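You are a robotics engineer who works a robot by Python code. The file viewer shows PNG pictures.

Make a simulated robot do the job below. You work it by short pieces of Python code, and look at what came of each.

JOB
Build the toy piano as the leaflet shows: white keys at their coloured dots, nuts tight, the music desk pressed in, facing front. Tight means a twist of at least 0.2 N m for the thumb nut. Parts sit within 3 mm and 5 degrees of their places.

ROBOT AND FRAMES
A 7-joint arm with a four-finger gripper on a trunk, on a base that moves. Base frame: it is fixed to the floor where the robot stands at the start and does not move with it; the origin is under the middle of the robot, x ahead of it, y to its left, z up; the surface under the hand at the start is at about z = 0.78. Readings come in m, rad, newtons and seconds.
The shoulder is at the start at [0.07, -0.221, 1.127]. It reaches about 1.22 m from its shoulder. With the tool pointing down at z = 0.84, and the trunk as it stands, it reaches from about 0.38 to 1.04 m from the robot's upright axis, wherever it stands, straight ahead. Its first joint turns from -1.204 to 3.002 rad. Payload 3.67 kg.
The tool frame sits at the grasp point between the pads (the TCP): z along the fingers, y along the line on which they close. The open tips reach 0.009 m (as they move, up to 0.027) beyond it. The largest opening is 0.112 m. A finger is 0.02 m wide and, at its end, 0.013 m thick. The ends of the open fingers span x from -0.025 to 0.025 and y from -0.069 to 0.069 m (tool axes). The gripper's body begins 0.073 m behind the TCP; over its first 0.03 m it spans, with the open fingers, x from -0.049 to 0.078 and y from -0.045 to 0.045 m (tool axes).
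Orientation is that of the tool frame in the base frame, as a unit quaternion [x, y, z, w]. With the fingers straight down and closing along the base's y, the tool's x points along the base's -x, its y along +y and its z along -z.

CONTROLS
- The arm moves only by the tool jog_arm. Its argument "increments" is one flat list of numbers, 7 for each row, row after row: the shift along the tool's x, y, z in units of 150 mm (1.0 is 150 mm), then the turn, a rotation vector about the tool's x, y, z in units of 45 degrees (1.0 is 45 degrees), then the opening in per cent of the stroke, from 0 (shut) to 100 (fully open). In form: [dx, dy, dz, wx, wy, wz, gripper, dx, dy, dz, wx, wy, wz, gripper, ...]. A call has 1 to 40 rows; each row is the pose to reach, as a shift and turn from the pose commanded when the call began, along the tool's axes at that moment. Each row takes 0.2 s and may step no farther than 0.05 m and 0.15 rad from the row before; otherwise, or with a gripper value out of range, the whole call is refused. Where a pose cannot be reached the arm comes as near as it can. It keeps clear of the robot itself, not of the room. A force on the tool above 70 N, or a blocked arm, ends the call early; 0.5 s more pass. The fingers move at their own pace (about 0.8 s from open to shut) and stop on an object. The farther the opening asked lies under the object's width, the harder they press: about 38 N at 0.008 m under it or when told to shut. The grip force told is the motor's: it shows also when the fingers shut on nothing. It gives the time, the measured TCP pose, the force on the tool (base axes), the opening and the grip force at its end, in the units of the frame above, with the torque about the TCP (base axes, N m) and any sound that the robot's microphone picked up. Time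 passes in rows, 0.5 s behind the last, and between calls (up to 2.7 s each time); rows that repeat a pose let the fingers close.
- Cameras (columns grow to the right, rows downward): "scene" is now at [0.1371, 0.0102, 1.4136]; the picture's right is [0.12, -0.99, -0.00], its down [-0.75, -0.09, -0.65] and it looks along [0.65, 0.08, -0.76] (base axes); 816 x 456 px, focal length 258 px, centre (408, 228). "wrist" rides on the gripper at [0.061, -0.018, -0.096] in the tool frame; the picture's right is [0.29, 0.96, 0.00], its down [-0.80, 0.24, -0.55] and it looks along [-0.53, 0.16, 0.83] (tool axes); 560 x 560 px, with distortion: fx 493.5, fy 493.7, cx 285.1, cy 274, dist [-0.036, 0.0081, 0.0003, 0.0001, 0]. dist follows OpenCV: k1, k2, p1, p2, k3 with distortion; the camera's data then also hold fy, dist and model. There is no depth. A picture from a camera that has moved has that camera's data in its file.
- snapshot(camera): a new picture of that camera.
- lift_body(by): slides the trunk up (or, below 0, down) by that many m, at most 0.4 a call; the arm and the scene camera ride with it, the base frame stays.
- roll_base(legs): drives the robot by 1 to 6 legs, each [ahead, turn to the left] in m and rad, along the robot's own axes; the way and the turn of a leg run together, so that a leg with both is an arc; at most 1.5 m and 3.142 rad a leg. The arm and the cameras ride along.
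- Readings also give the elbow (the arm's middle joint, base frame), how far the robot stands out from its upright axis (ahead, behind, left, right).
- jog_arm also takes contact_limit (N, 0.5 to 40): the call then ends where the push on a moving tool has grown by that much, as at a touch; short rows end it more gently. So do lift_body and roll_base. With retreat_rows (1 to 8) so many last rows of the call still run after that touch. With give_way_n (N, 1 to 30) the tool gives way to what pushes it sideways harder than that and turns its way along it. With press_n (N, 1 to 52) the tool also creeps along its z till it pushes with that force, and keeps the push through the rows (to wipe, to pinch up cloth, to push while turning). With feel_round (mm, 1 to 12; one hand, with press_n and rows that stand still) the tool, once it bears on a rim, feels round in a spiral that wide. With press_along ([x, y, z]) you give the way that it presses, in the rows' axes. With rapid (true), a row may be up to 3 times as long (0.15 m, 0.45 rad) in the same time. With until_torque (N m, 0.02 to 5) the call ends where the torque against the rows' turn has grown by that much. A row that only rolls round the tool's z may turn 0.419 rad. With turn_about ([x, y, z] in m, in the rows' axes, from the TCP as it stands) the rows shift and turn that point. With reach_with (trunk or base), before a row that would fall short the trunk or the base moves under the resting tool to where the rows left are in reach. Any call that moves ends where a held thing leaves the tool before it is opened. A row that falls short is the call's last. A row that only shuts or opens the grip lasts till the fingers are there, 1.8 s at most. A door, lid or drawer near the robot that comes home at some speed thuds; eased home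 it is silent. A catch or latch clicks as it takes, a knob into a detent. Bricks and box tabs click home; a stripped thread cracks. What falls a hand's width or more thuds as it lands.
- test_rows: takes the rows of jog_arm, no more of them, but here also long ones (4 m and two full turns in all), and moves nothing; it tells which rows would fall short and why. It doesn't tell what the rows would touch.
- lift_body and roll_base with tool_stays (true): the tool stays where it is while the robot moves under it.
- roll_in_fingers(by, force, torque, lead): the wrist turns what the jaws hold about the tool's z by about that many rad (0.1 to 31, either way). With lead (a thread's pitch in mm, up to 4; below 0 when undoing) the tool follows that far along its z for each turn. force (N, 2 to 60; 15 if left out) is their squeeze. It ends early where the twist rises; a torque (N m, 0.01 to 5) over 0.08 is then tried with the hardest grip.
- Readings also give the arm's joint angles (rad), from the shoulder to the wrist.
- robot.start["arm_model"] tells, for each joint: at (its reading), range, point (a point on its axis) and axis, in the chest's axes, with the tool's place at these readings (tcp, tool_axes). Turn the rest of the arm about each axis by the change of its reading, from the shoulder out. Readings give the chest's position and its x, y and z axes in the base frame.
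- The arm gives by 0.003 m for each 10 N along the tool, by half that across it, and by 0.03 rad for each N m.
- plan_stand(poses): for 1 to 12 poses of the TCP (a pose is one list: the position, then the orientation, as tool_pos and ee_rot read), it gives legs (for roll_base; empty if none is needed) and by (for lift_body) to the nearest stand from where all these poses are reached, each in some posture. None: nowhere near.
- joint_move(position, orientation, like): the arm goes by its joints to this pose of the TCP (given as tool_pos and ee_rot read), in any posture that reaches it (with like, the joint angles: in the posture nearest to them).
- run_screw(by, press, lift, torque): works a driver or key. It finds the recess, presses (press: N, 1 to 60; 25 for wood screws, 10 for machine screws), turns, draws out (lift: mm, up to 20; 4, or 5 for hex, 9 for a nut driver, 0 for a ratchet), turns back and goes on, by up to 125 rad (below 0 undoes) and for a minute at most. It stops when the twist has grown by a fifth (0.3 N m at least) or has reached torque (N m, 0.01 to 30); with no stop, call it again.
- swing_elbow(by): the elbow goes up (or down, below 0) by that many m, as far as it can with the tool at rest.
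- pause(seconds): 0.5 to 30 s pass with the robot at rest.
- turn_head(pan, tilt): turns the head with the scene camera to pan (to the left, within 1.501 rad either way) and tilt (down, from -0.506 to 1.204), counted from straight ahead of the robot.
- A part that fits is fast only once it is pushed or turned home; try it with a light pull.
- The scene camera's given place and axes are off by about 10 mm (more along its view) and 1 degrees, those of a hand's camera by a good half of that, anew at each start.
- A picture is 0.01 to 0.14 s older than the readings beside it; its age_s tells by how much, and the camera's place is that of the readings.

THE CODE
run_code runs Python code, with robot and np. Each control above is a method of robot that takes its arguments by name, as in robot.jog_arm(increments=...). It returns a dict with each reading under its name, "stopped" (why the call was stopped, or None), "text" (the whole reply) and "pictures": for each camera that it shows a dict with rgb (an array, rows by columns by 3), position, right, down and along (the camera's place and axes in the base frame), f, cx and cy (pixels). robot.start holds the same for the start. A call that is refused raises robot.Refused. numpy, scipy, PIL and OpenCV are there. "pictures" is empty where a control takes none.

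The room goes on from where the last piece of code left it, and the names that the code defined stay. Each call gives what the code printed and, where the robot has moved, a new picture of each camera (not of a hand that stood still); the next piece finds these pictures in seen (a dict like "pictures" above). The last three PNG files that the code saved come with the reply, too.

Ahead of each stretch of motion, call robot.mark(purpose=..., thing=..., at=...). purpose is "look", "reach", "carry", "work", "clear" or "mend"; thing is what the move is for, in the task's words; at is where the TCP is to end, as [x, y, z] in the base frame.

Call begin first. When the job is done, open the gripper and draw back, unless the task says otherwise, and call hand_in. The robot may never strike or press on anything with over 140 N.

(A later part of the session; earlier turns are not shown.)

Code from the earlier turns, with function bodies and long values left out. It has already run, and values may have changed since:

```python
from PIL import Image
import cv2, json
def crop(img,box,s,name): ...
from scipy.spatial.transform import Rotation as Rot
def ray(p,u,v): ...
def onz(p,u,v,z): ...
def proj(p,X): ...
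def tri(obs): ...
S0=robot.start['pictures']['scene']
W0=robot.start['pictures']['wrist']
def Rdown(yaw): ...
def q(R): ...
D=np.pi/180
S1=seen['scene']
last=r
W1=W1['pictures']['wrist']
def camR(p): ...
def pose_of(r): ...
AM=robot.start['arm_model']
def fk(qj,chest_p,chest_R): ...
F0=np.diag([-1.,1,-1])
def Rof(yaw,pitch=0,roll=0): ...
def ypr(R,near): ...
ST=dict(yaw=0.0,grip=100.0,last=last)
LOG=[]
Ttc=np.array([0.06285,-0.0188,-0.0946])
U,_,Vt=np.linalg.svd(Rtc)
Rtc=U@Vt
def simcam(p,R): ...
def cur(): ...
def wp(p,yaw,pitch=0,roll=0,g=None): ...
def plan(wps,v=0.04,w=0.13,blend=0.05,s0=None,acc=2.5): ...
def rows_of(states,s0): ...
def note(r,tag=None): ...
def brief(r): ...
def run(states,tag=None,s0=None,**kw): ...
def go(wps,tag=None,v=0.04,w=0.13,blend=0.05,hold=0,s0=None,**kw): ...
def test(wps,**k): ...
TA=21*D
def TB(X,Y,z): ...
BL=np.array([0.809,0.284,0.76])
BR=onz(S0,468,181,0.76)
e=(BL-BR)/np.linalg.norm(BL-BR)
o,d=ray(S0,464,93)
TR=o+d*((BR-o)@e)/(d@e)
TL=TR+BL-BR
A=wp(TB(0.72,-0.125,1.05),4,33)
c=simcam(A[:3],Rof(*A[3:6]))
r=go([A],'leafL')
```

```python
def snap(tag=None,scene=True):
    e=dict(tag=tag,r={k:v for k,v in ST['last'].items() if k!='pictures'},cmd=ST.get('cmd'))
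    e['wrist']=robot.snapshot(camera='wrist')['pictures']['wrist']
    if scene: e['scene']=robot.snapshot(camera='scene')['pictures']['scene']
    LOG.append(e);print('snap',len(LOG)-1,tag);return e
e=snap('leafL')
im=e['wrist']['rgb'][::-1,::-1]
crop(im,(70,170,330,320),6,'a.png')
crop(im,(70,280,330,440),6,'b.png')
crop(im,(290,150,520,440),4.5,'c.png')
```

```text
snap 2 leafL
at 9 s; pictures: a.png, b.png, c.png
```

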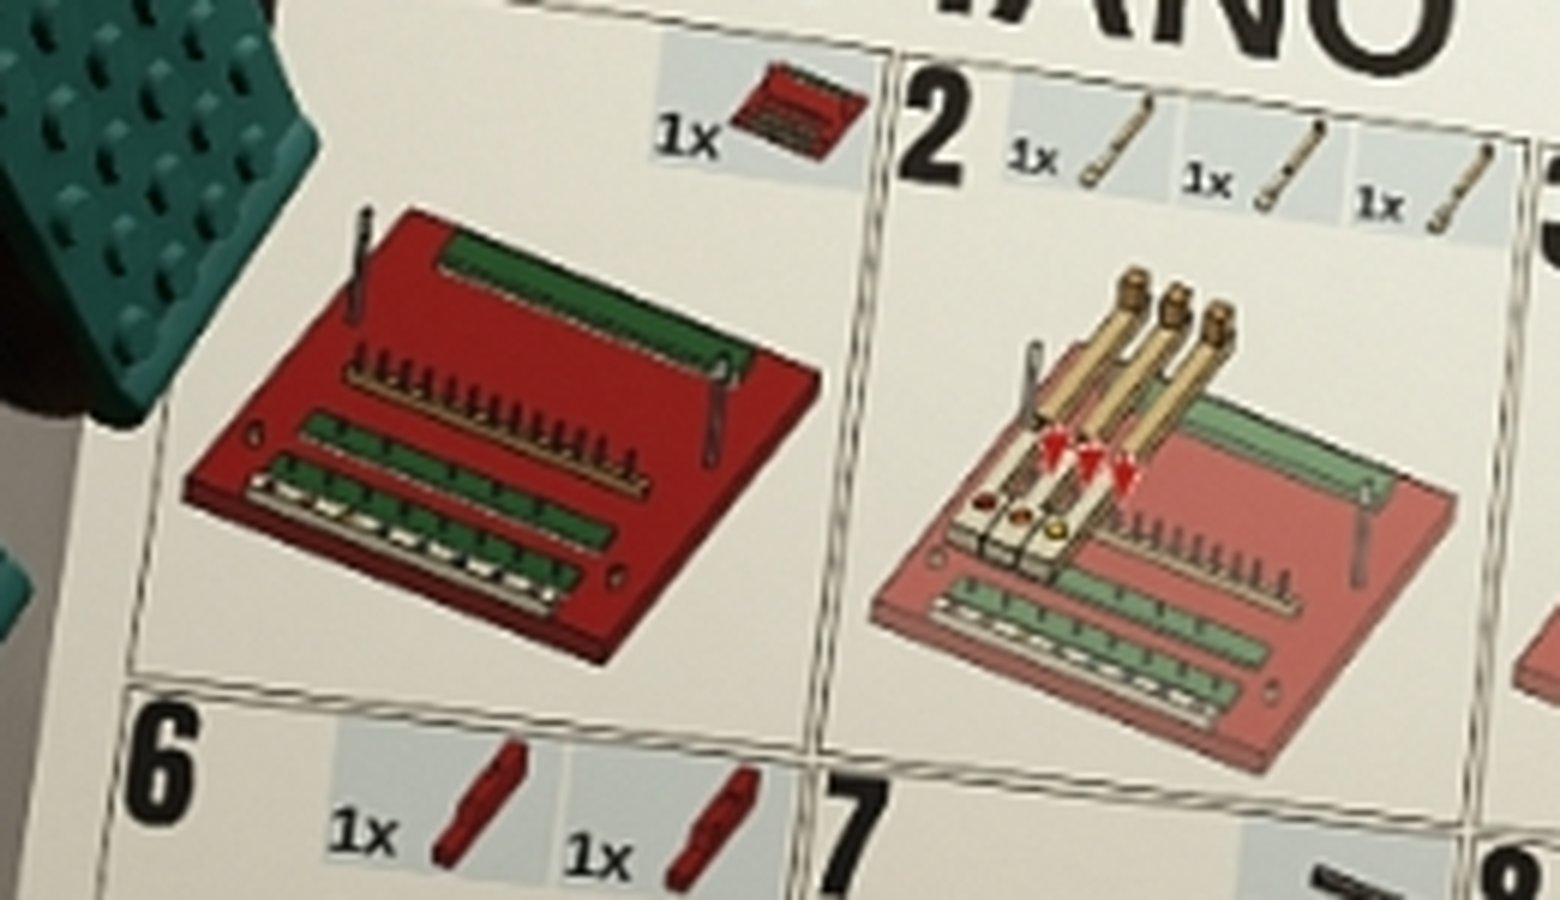

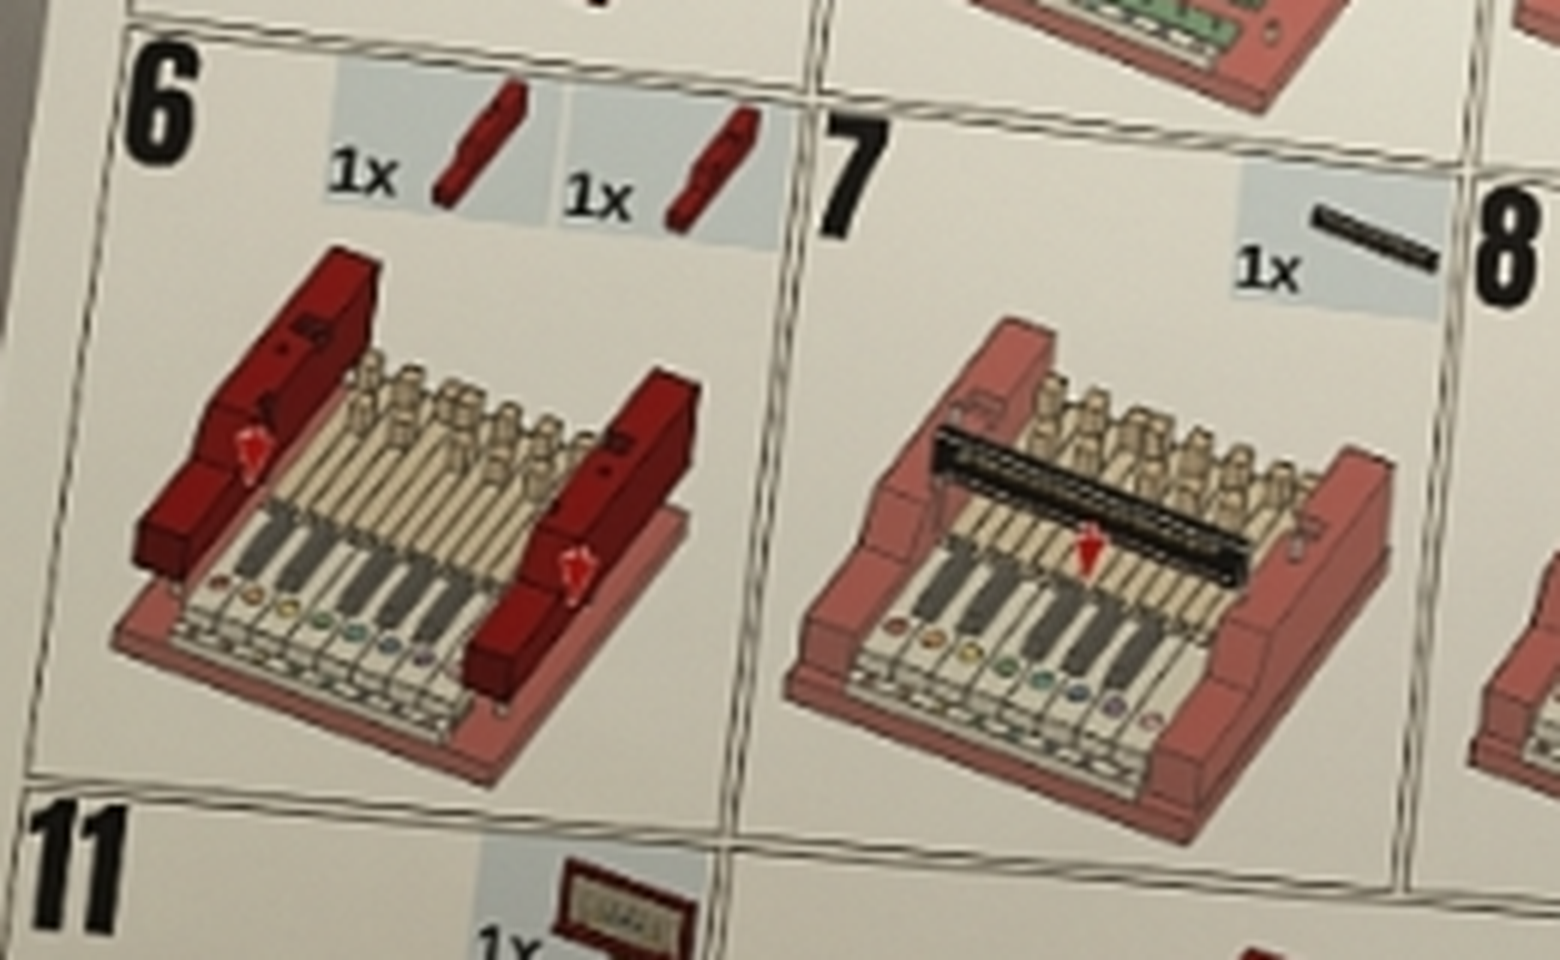

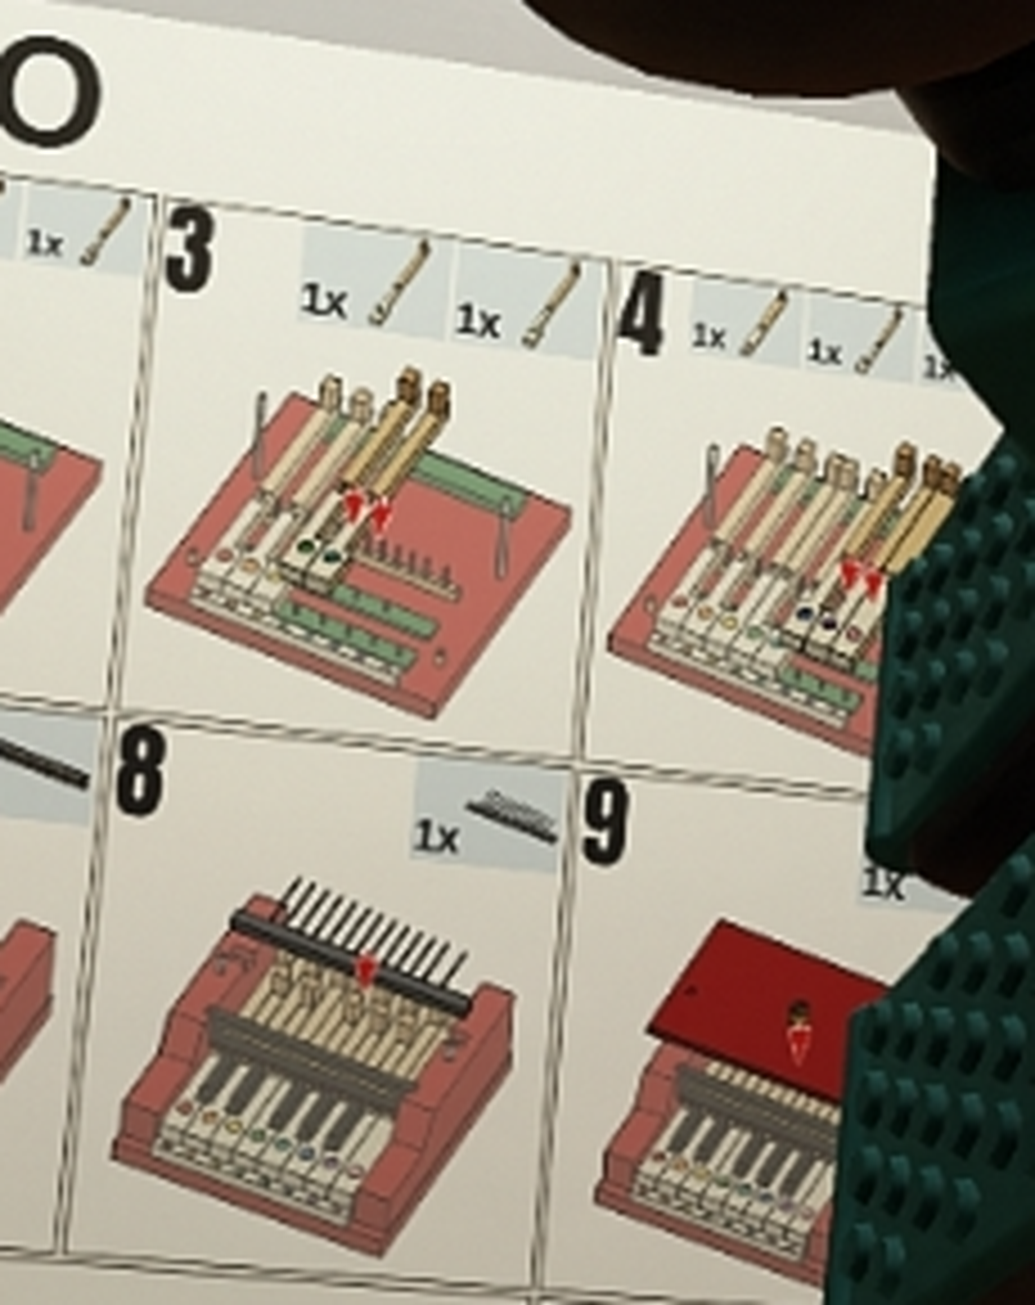

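```python
A=wp(TB(0.775,-0.335,1.01),6,31)
c=simcam(A[:3],Rof(*A[3:6]));print(proj(c,[BL,BR,TR,TL,(BL+BR)/2,(TL+TR)/2]))
t=test([A])
robot.mark(purpose="look",thing="leaflet",at=list(A[:3]))
r=go([A]);e=snap('leafR')
im=e['wrist']['rgb'][::-1,::-1]
crop(im,(90,100,500,330),3.6,'a.png')
crop(im,(90,280,500,560),3.6,'b.png')
```

```text
[[881.7771  25.6911]
 [138.3008 -38.9063]
 [ 90.8993 439.3569]
 [780.081  544.4113]
 [494.0451 -11.2205]
 [422.1684 492.154 ]]
8 every row is in reach
[2] t=11.4 pos=[ 0.8446 -0.0366  1.0113] ypr=[ 5.86 31.24 -0.09] F=[-0.1, -0.2, -0.3] M=[0.0, 0.02, -0.03] w=0.1121 gf=0.0 q=[2.325, 1.302, 0.89, 2.199, 1.223, 1.353, -1.824] elb=[0.5848, -0.5063, 1.2238] chz=1.1268 stop=None
   > joints allow a turn about the tool's z of: [4.887, -1.222]
snap 3 leafR
at 11 s; pictures: scene, wrist, a.png, b.png
```

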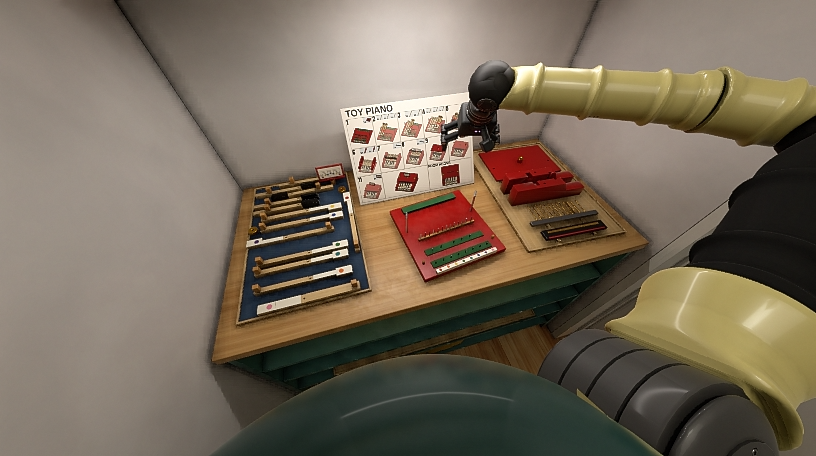

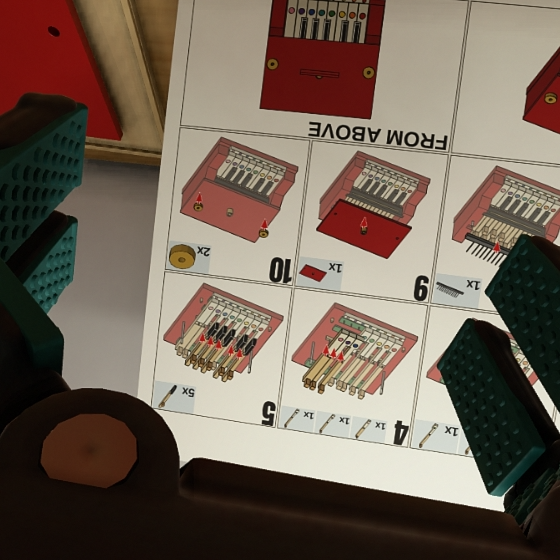

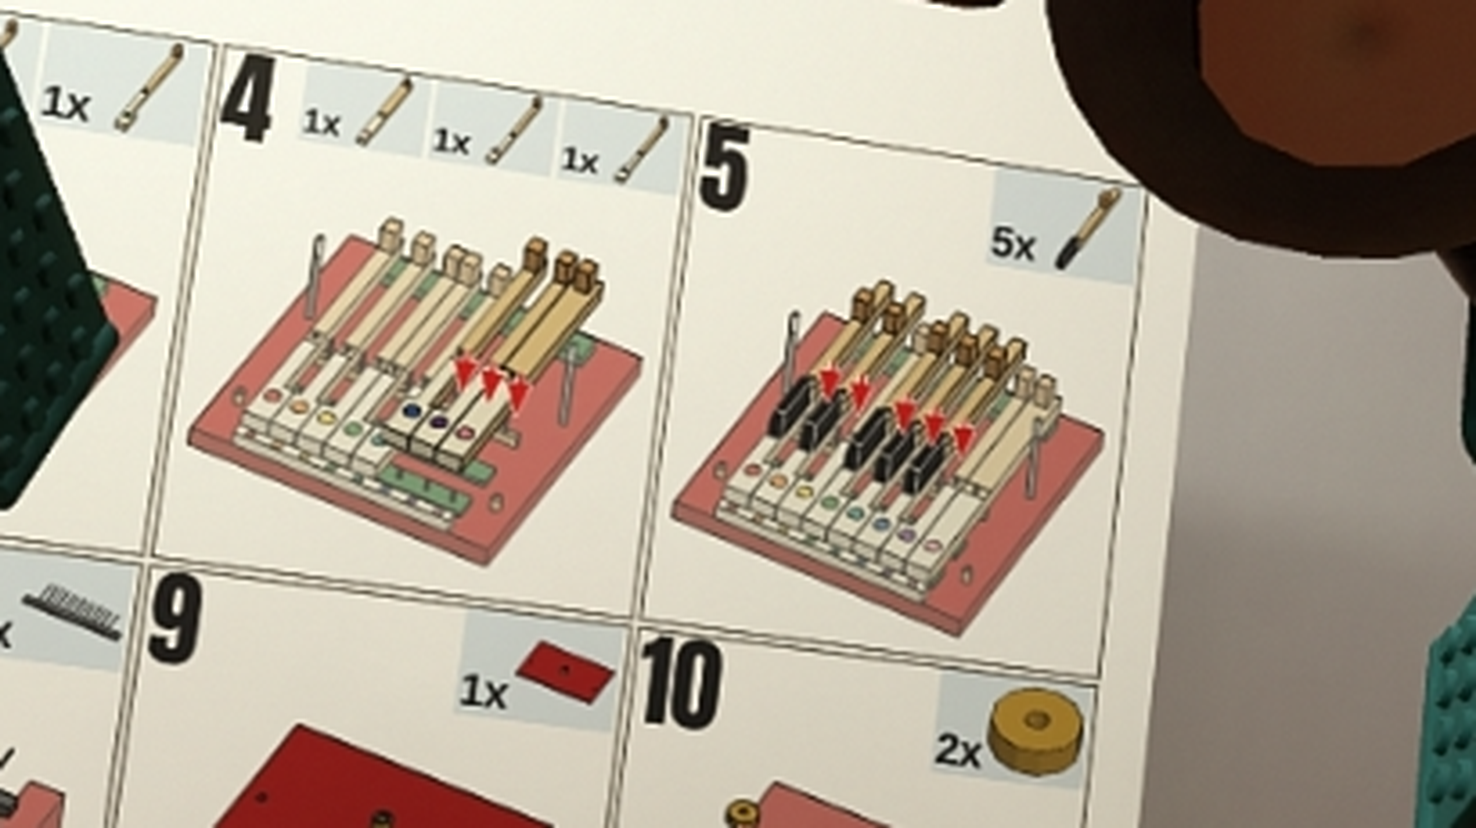

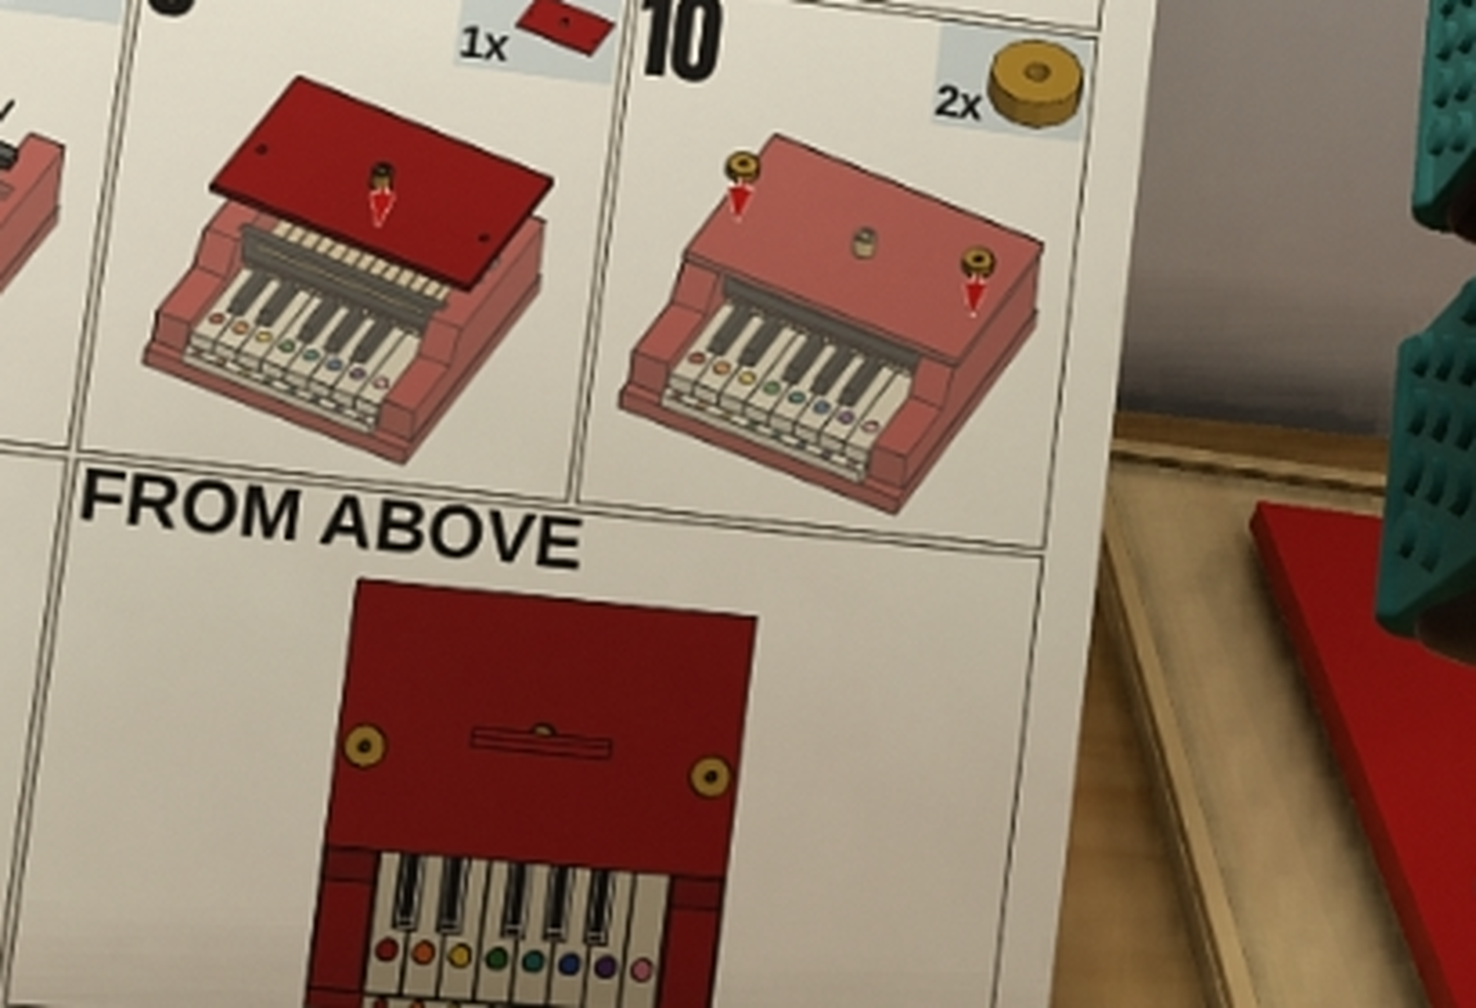

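```python
A=wp(TB(0.60,-0.27,0.925),11,-6)
c=simcam(A[:3],Rof(*A[3:6]))
cor=[onz(S0,u,v,0.775) for u,v in((416,269),(495,242),(385,206),(453,187),(411,231),(465,215))]
print(cor);print(proj(c,cor))
t=test([A])
```

```text
[array([0.5319, 0.0344, 0.775 ]), array([ 0.6585, -0.2007,  0.775 ]), array([0.7756, 0.1684, 0.775 ]), array([ 0.9071, -0.069 ,  0.775 ]), array([0.672 , 0.0645, 0.775 ]), array([ 0.7648, -0.1106,  0.775 ])]
[[548.967  -38.9447]
 [-59.229  -28.6377]
 [460.5272 425.7999]
 [ 73.4003 441.2111]
 [425.1599 245.3528]
 [ 71.8738 252.2827]]
8 every row is in reach
at 11 s; pictures: scene, wrist
```

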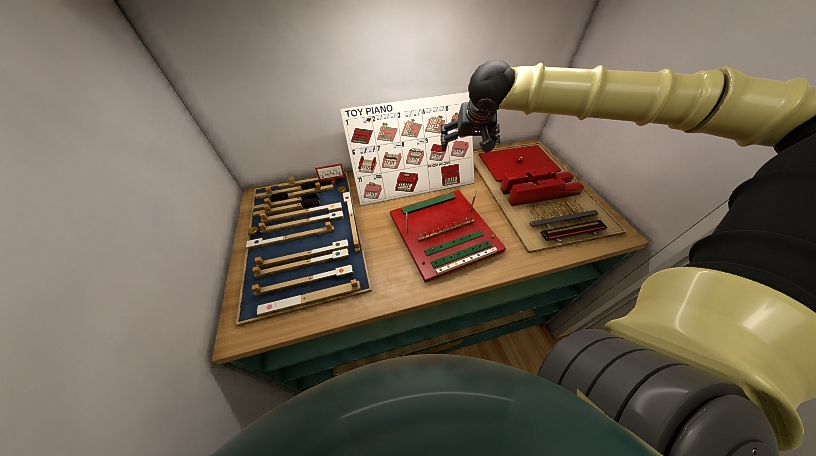

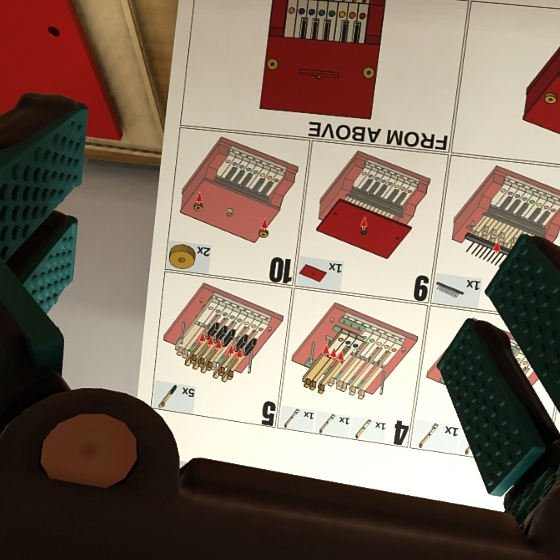

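```python
A=wp(TB(0.575,-0.285,0.935),11,-5)
robot.mark(purpose="look",thing="piano base pins",at=list(A[:3]))
r=go([A]);e=snap('base1')
im=e['wrist']['rgb']
crop(im,(0,0,560,460),2.8,'a.png')
```

```text
[3] t=13.4 pos=[ 0.6365 -0.06    0.9361] ypr=[11.15 -5.07  0.03] F=[0.8, 0.1, -0.2] M=[0.01, 0.0, 0.03] w=0.1121 gf=0.1 q=[2.295, 1.379, 0.862, 2.377, 1.749, 1.513, -1.873] elb=[0.5681, -0.5307, 1.1947] chz=1.1284 stop=None
   > joints allow a turn about the tool's z of: [4.887, -1.047]
snap 4 base1
at 13 s; pictures: scene, wrist, a.png
```

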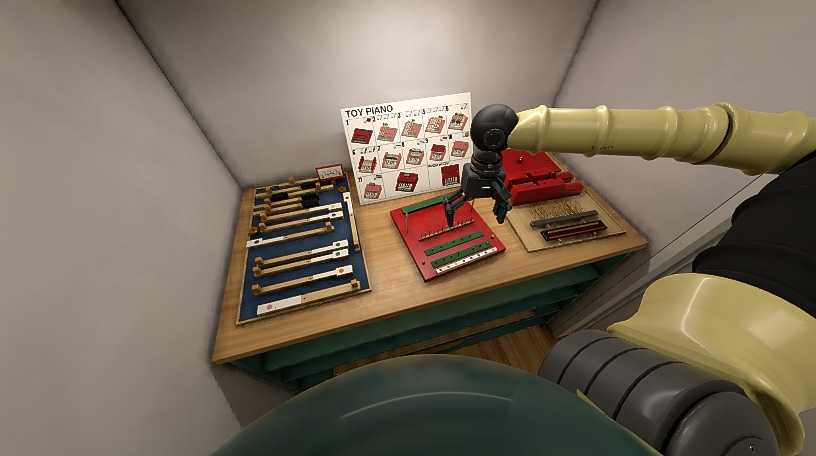

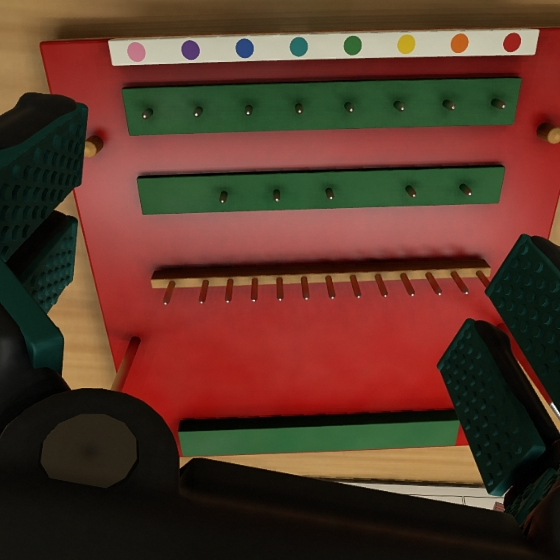

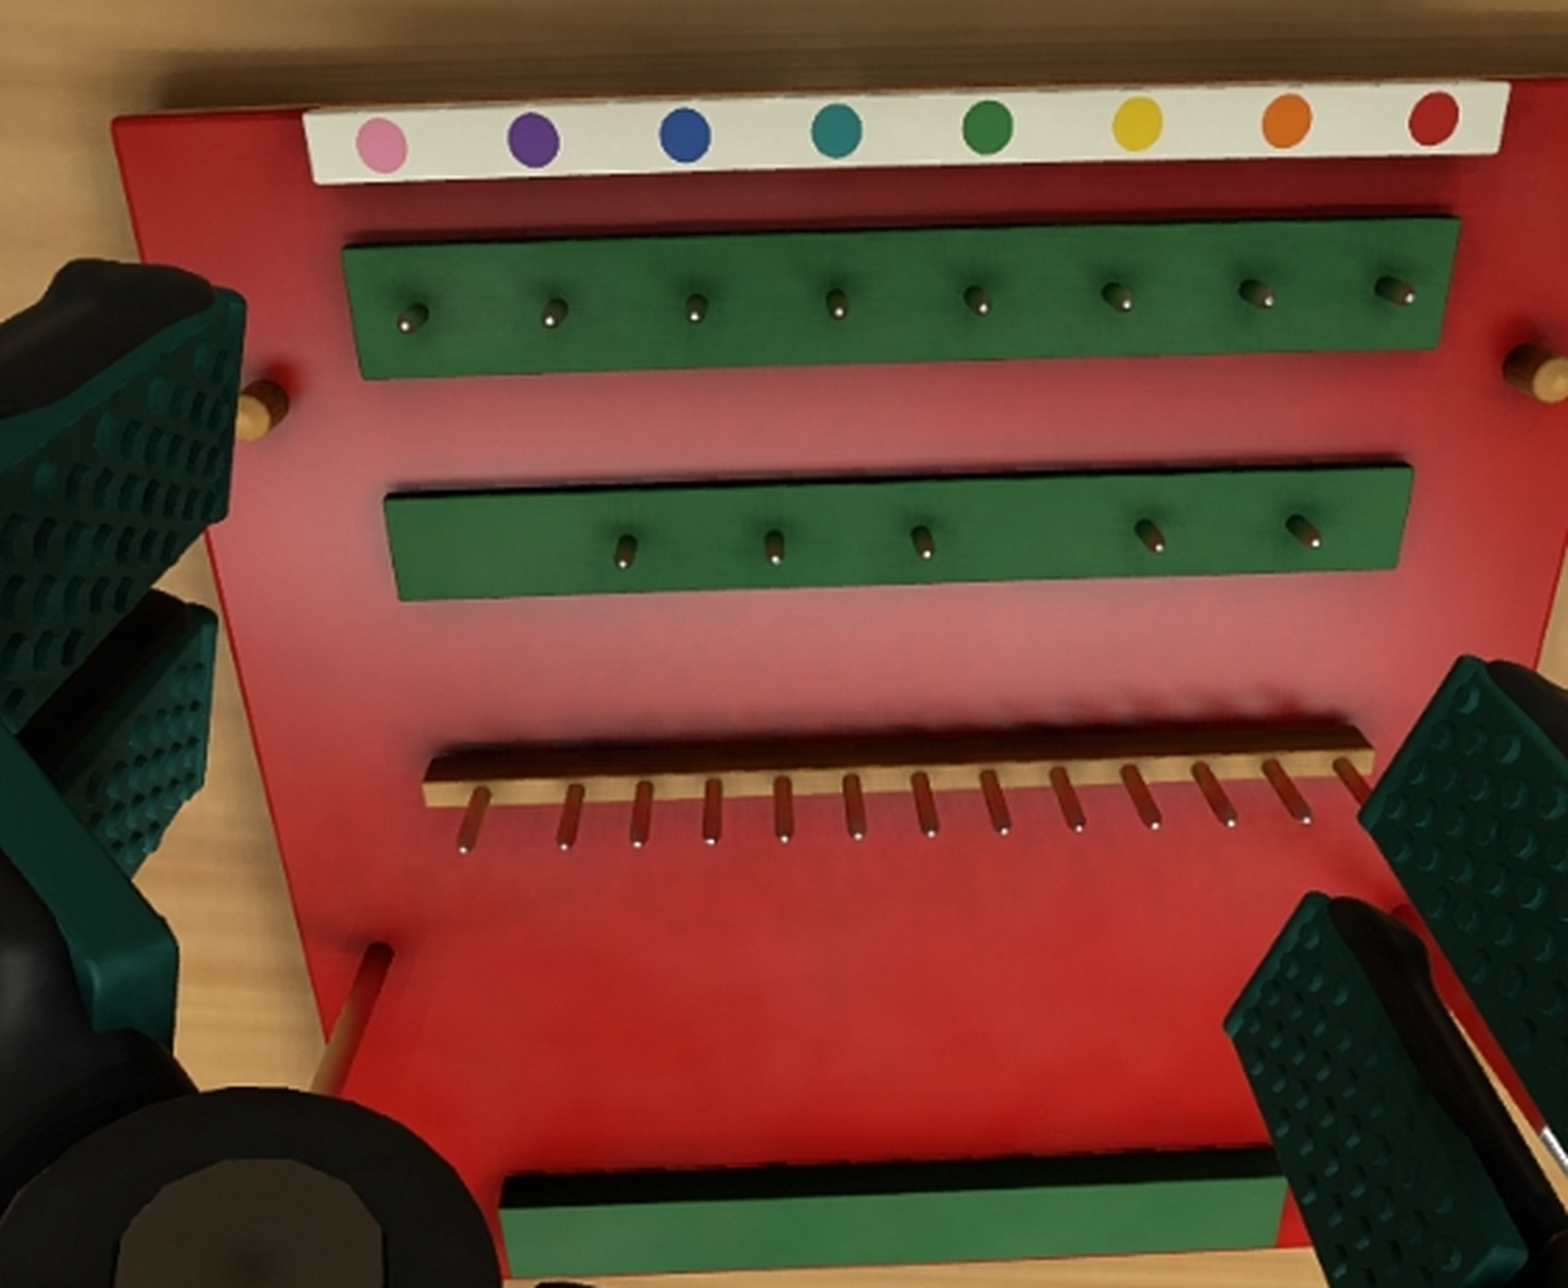

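```python
for e in LOG:
    p,R=pose_of(e['r']);pp=e['wrist']
    pf,Rf,_=fk(e['r']['joint angles'],np.array(e['r']['chest position']),np.array(e['r']['chest axes']).T)
    print(e['tag'],R.T@(pp['position']-p),Rot.from_matrix(Rtc.T@R.T@camR(pp)).as_rotvec()/D,'fk',R.T@(pf-p),Rot.from_matrix(R.T@Rf).as_rotvec()/D)
def zoom(img,c,hw,s,name=None,pts=None,step=10):
    if np.isscalar(hw): hw=(hw,hw)
    x0,y0=int(round(c[0]-hw[0])),int(round(c[1]-hw[1]))
    im=Image.fromarray(img).crop((x0,y0,x0+2*hw[0],y0+2*hw[1])).resize((int(2*hw[0]*s),int(2*hw[1]*s)),Image.BICUBIC)
    a=np.array(im)
    f=lambda u,v:(int(round((u-x0+0.5)*s-0.5)),int(round((v-y0+0.5)*s-0.5)))
    for u in range((x0//step+1)*step,x0+2*hw[0],step):
        X=f(u,0)[0];cv2.line(a,(X,0),(X,8),(255,255,0),1);cv2.putText(a,str(u),(X-12,20),0,0.4,(255,255,0),1)
    for v in range((y0//step+1)*step,y0+2*hw[1],step):
        Y=f(0,v)[1];cv2.line(a,(0,Y),(8,Y),(255,255,0),1);cv2.putText(a,str(v),(10,Y+4),0,0.4,(255,255,0),1)
    if pts is not None:
        for u,v in pts:
            if abs(u)<5000 and abs(v)<5000: cv2.drawMarker(a,f(u,v),(0,255,255),cv2.MARKER_CROSS,11,1)
    if name: Image.fromarray(a).save(name)
    return a
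_=zoom(LOG[4]['wrist']['rgb'],(250,285),(110,35),7,'a.png')
_=zoom(LOG[0]['wrist']['rgb'],(320,290),(70,110),6,'b.png')
```

```text
start [ 0.0628 -0.0188 -0.0947] [ 0.0341  0.0153 -0.0235] fk [ 0.0015 -0.0005 -0.0005] [-0.0335 -0.1498  0.0001]
rolled [ 0.0629 -0.0188 -0.0945] [-0.0341 -0.0153  0.0235] fk [ 0.0011  0.0004 -0.0003] [-0.054  -0.1188  0.1259]
leafL [ 0.061  -0.0163 -0.0969] [ 0.0901  0.1785 -0.086 ] fk [0.0006 0.0012 0.0002] [ 0.0313  0.0086 -0.0411]
leafR [ 0.0628 -0.0165 -0.0968] [ 0.0651  0.1332 -0.0741] fk [0.0016 0.0021 0.0006] [ 0.1467  0.0463 -0.1278]
base1 [ 0.0615 -0.0164 -0.0957] [ 0.1376  0.0387 -0.1468] fk [ 0.0005 -0.0004  0.0009] [0.1469 0.1237 0.1728]
at 13 s; pictures: a.png, b.png
```

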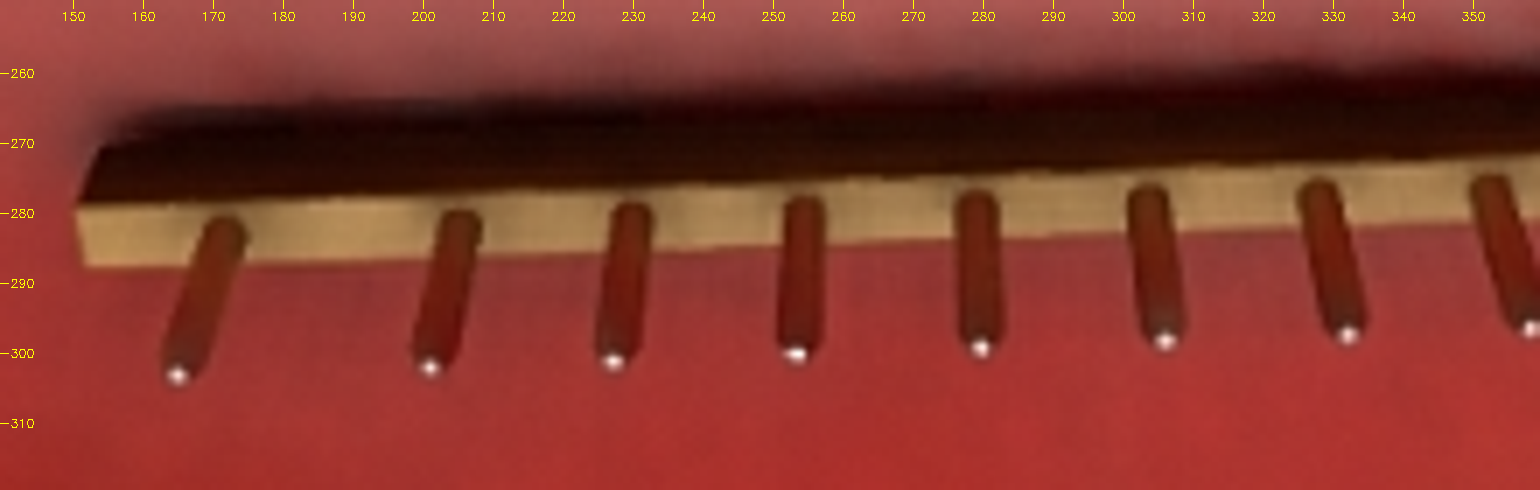

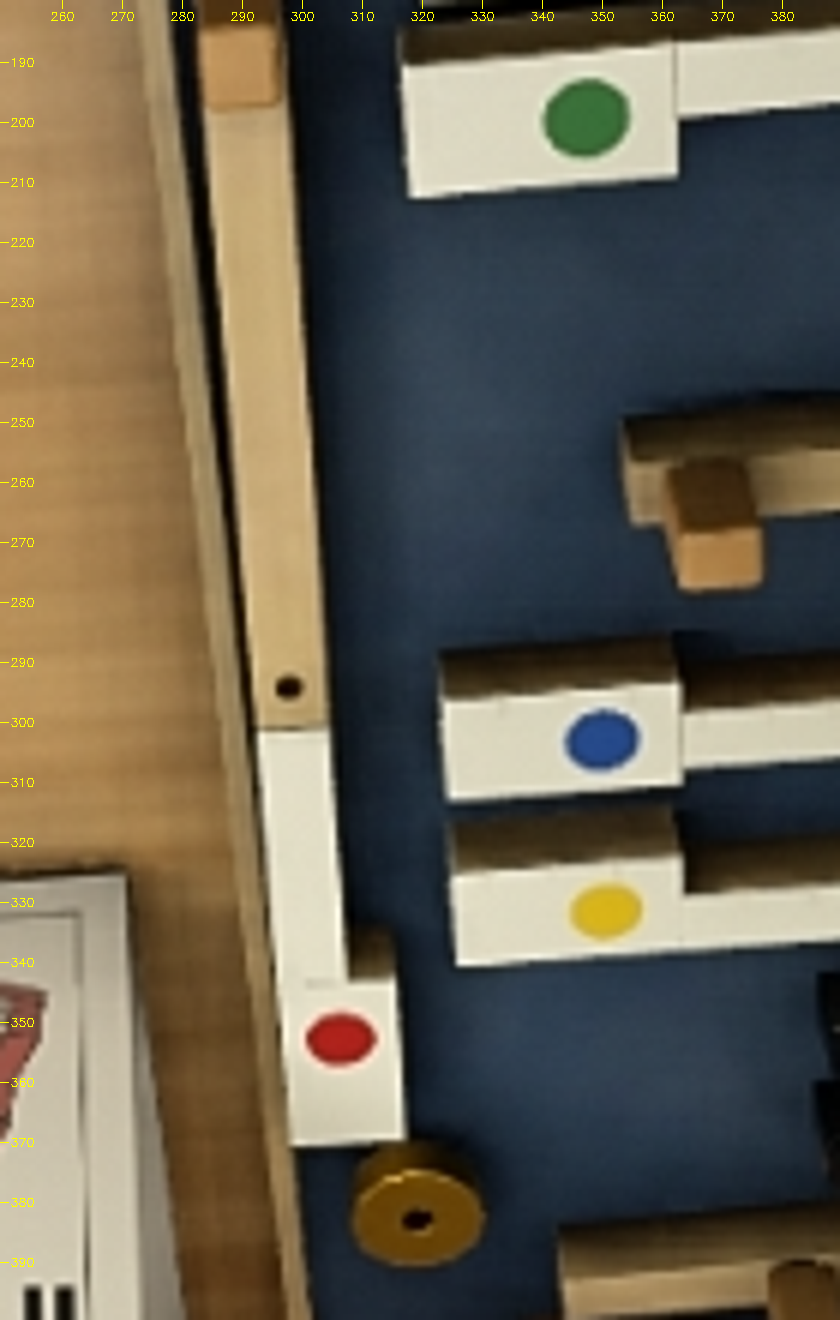

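```python
from scipy import ndimage as ndi
def blob(img,u,v,r=12,mode='color',thr=0.5):
    # centroid of the blob under (u,v): colour distance to the ring around it
    u0,v0=int(round(u)),int(round(v));x0,y0=max(0,u0-r),max(0,v0-r)
    P=img[y0:v0+r+1,x0:u0+r+1].astype(float)
    c=img[v0-1:v0+2,u0-1:u0+2].reshape(-1,3).astype(float).mean(0)
    ring=np.concatenate([P[0],P[-1],P[:,0],P[:,-1]]);bg=np.median(ring,0)
    a=((P-bg)@(c-bg))/((c-bg)@(c-bg));res=np.linalg.norm(P-bg-a[...,None]*(c-bg),axis=2)/np.linalg.norm(c-bg)
    m=(a>thr)&(res<0.5);lab,n=ndi.label(m);m=lab==lab[v0-y0,u0-x0]
    m=ndi.binary_fill_holes(m);md=ndi.binary_dilation(m,iterations=2);me=ndi.binary_erosion(m,iterations=1)
    w=np.clip(a,0,1)*md;w[me]=1
    yy,xx=np.mgrid[:P.shape[0],:P.shape[1]]
    return np.array([(w*xx).sum()/w.sum()+x0,(w*yy).sum()/w.sum()+y0]),w.sum()
def glint(img,u,v,r=4):
    u0,v0=int(round(u)),int(round(v));P=img[v0-r:v0+r+1,u0-r:u0+r+1].astype(float).min(2)
    j=np.unravel_index(P.argmax(),P.shape);v0+=j[0]-r;u0+=j[1]-r
    P=img[v0-2:v0+3,u0-2:u0+3].astype(float).mean(2);w=np.clip(P-(P.max()+np.median(P))/2*0.85,0,None)
    yy,xx=np.mgrid[-2:3,-2:3];return np.array([u0+(w*xx).sum()/w.sum(),v0+(w*yy).sum()/w.sum()])
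V1=LOG[4]['wrist'];im=V1['rgb']
f=lambda x,y:(x/2.8-0.32,y/2.8-0.32)
dots1=[blob(im,*f(*p),r=13)[0] for p in[(1434,118),(1286,121),(1137,124),(987,127),(836,131),(685,135),(533,140),(381,145)]]
fp1=[glint(im,*f(*p)) for p in[(1410,297),(1268,300),(1126,303),(982,307),(839,311),(694,315),(549,319),(404,325)]]
bp1=[glint(im,*f(*p)) for p in[(1315,542),(1158,547),(927,554),(775,559),(623,564)]]
pin1=[glint(im,*f(*p)) for p in[(1306,819),(1231,822),(1155,825),(1079,828),(1004,831),(931,833),(858,835),(784,838),(711,840),(638,843),(564,846),(463,849)]]
print(np.array(dots1),np.array(fp1),np.array(bp1),np.array(pin1),sep='\n')
im0=W0['rgb'];imL=LOG[2]['wrist']['rgb'];WL=LOG[2]['wrist']
d0=blob(im0,9,37,7)[0];print(d0,tri([(V1,*dots1[0]),(W0,*d0)]))
g0=glint(im0,27,72);print(g0,tri([(V1,*fp1[0]),(W0,*g0)]))
_=zoom(im0,(100,150),(100,150),4,'a.png',step=20)
_=zoom(imL,(510,110),(50,110),5,'b.png',step=20)
```

```text
[[511.6323  42.0163]
 [459.0745  42.8403]
 [405.8828  43.8141]
 [352.2576  44.9786]
 [298.3539  46.2892]
 [244.2251  47.8846]
 [190.0717  49.6485]
 [135.9062  51.4218]]
[[503.0388 106.0263]
 [452.5836 107.3219]
 [402.0031 108.4907]
 [350.69   109.5678]
 [299.3027 110.9806]
 [247.5277 112.7167]
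 [195.68   114.2638]
 [144.1192 116.057 ]]
[[469.4761 193.6074]
 [413.4637 195.227 ]
 [330.6677 197.5053]
 [276.4432 199.3739]
 [221.8966 201.0938]]
[[466.2924 292.6424]
 [439.2198 293.6865]
 [412.174  294.4901]
 [384.9846 295.5157]
 [358.28   296.4748]
 [332.1667 297.3838]
 [306.1102 298.2319]
 [279.7344 299.2369]
 [253.4174 300.0294]
 [227.255  301.1089]
 [200.9689 302.0148]
 [164.8191 303.1697]]
[ 8.6774 36.8882] (array([0.5501, 0.0109, 0.8063]), [array([ 0.7172, -3.4009]), array([0.7523, 1.904 ])])
[24.     73.3155] (array([0.5733, 0.0237, 0.809 ]), [array([ 0.644 , -2.8711]), array([0.5109, 1.6914])])
at 13 s; pictures: a.png, b.png
```

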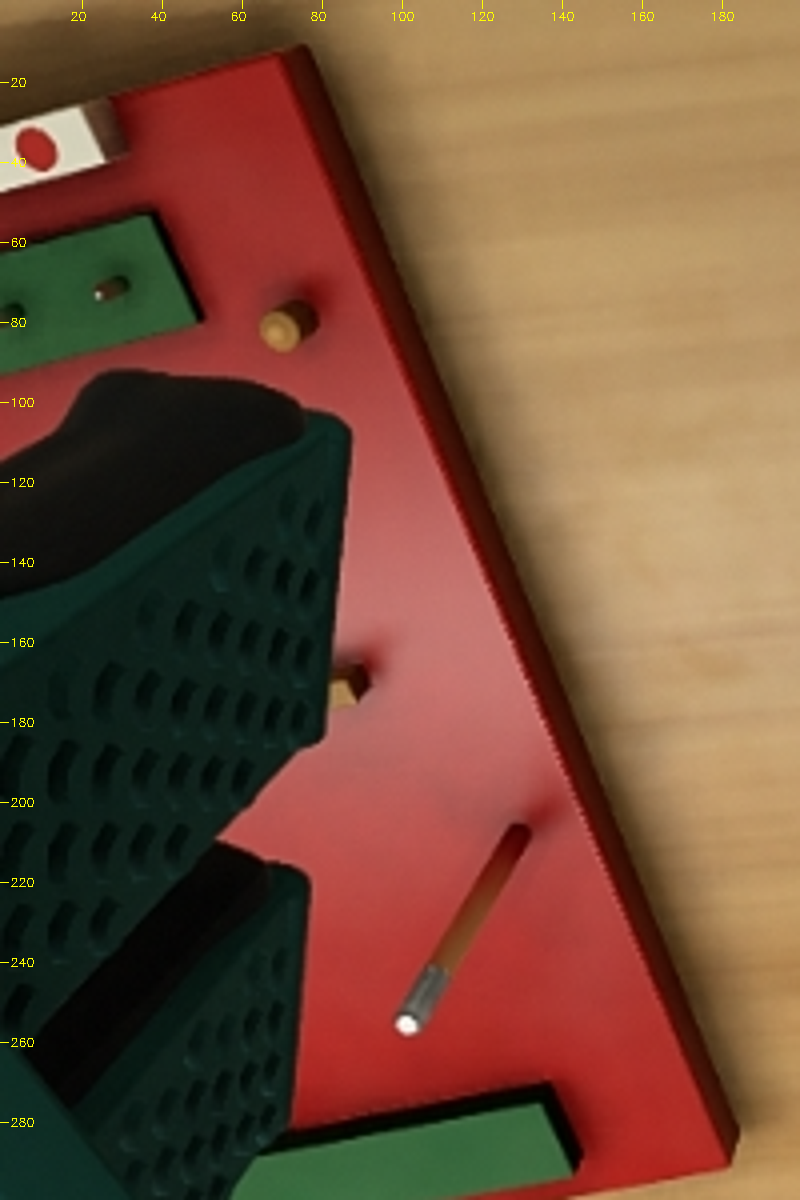

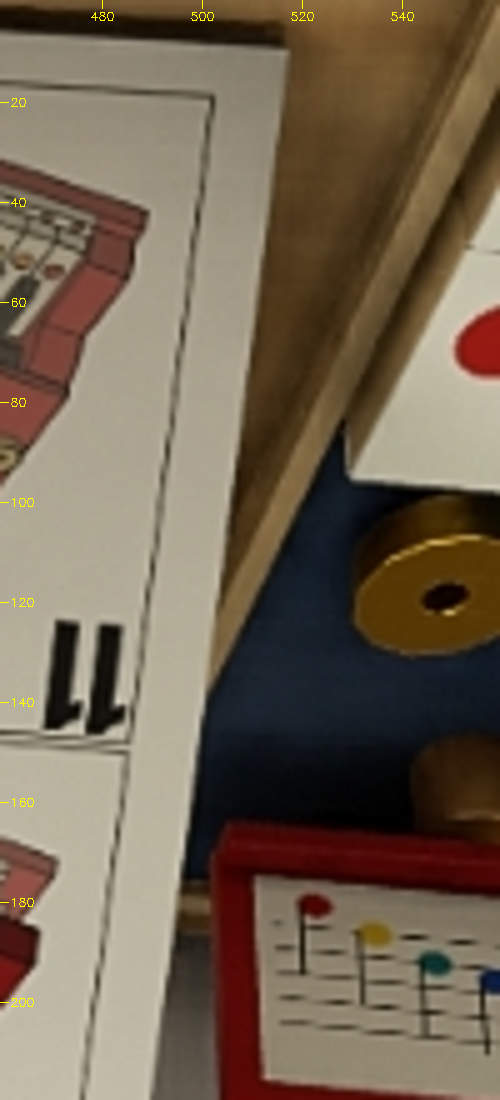

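```python
def T_(*o):
    X,res=tri(o);print(X,np.round(res,1).tolist());return X
print('nut');T_((W0,319.2,382.8),(WL,548.5,119))
print('redcorner');T_((W0,298,370.5),(WL,530,95.5))
print('felt1 corners');T_((W0,37,53.5),(V1,*f(1459,219)));T_((W0,48.5,80),(V1,*f(1439,347)))
print('strip');T_((W0,20,26),(V1,*f(1509,84)));T_((W0,25.5,40),(V1,*f(1497,152)))
print('dowel');T_((W0,69.3,82.3),(V1,*f(1551,381)))
print('rail end');T_((W0,88,175),(V1,*f(1373,772)))
print('desk dots');T_((WL,522.7,180.8),(W0,*blob(im0,321,426,3)[0]))
def height(p,base,tip):
    o,d=ray(p,*tip);t=((base[:2]-o[:2])@d[:2])/(d[:2]@d[:2]);return o+d*t
P=[onz(V1,*x,0.806) for x in dots1];print(np.array(P));print(np.linalg.norm(np.diff(P,axis=0),axis=1))
cb=onz(V1,154,270.5,0.796);ct=height(V1,cb,(150.5,279));print('rail',cb,ct)
pb=onz(V1,171.8,283.3,ct[2]);pt=height(V1,pb,(165,303));print('pin',pb,pt)
P=np.array([onz(V1,*x,pt[2]) for x in pin1]);print(P);print(np.linalg.norm(np.diff(P,axis=0),axis=1))
sb=onz(W0,129.5,207.5,0.796);print('stud',sb,height(W0,sb,(101.3,255.5)))
_=zoom(im,(470,110),(90,110),6,'a.png')
```

```text
nut
[0.839  0.3581 0.8038] [[0.4, 4.4], [1.5, -6.9]]
redcorner
[0.8246 0.3276 0.8064] [[0.5, 4.6], [1.3, -7.6]]
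felt1 corners
[0.5587 0.0285 0.7974] [[0.5, 1.6], [0.6, -2.7]]
[0.5766 0.0385 0.7986] [[0.4, 1.7], [0.7, -2.8]]
strip
[0.5403 0.0187 0.805 ] [[0.8, 2.1], [0.8, -3.7]]
[0.5489 0.0232 0.8058] [[0.7, 1.9], [0.8, -3.3]]
dowel
[0.5721 0.0568 0.8039] [[0.4, 1.7], [0.7, -2.8]]
rail end
[0.6469 0.0775 0.8051] [[0.0, 0.9], [0.3, -1.3]]
desk dots
[0.8845 0.373  0.8277] [[1.8, -6.1], [-0.1, 4.5]]
[[ 0.5512  0.0116  0.806 ]
 [ 0.5625 -0.0085  0.806 ]
 [ 0.5737 -0.0288  0.806 ]
 [ 0.585  -0.049   0.806 ]
 [ 0.5963 -0.0692  0.806 ]
 [ 0.6076 -0.0895  0.806 ]
 [ 0.6189 -0.1098  0.806 ]
 [ 0.6302 -0.1301  0.806 ]]
[0.0231 0.0232 0.0232 0.0232 0.0232 0.0232 0.0232]
rail [ 0.7331 -0.0851  0.796 ] [ 0.7331 -0.085   0.8055]
pin [ 0.7304 -0.0739  0.8055] [ 0.7304 -0.0738  0.8253]
[[ 0.6559  0.0591  0.8253]
 [ 0.6628  0.047   0.8253]
 [ 0.6694  0.0349  0.8253]
 [ 0.6762  0.0229  0.8253]
 [ 0.6828  0.0111  0.8253]
 [ 0.6893 -0.0004  0.8253]
 [ 0.6957 -0.0119  0.8253]
 [ 0.7022 -0.0234  0.8253]
 [ 0.7086 -0.035   0.8253]
 [ 0.7152 -0.0464  0.8253]
 [ 0.7216 -0.0579  0.8253]
 [ 0.7305 -0.0739  0.8253]]
[0.0139 0.0138 0.0138 0.0135 0.0132 0.0131 0.0133 0.0132 0.0132 0.0132 0.0182]
stud [0.6727 0.1147 0.796 ] [0.6728 0.115  0.8815]
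at 13 s; pictures: a.png
```

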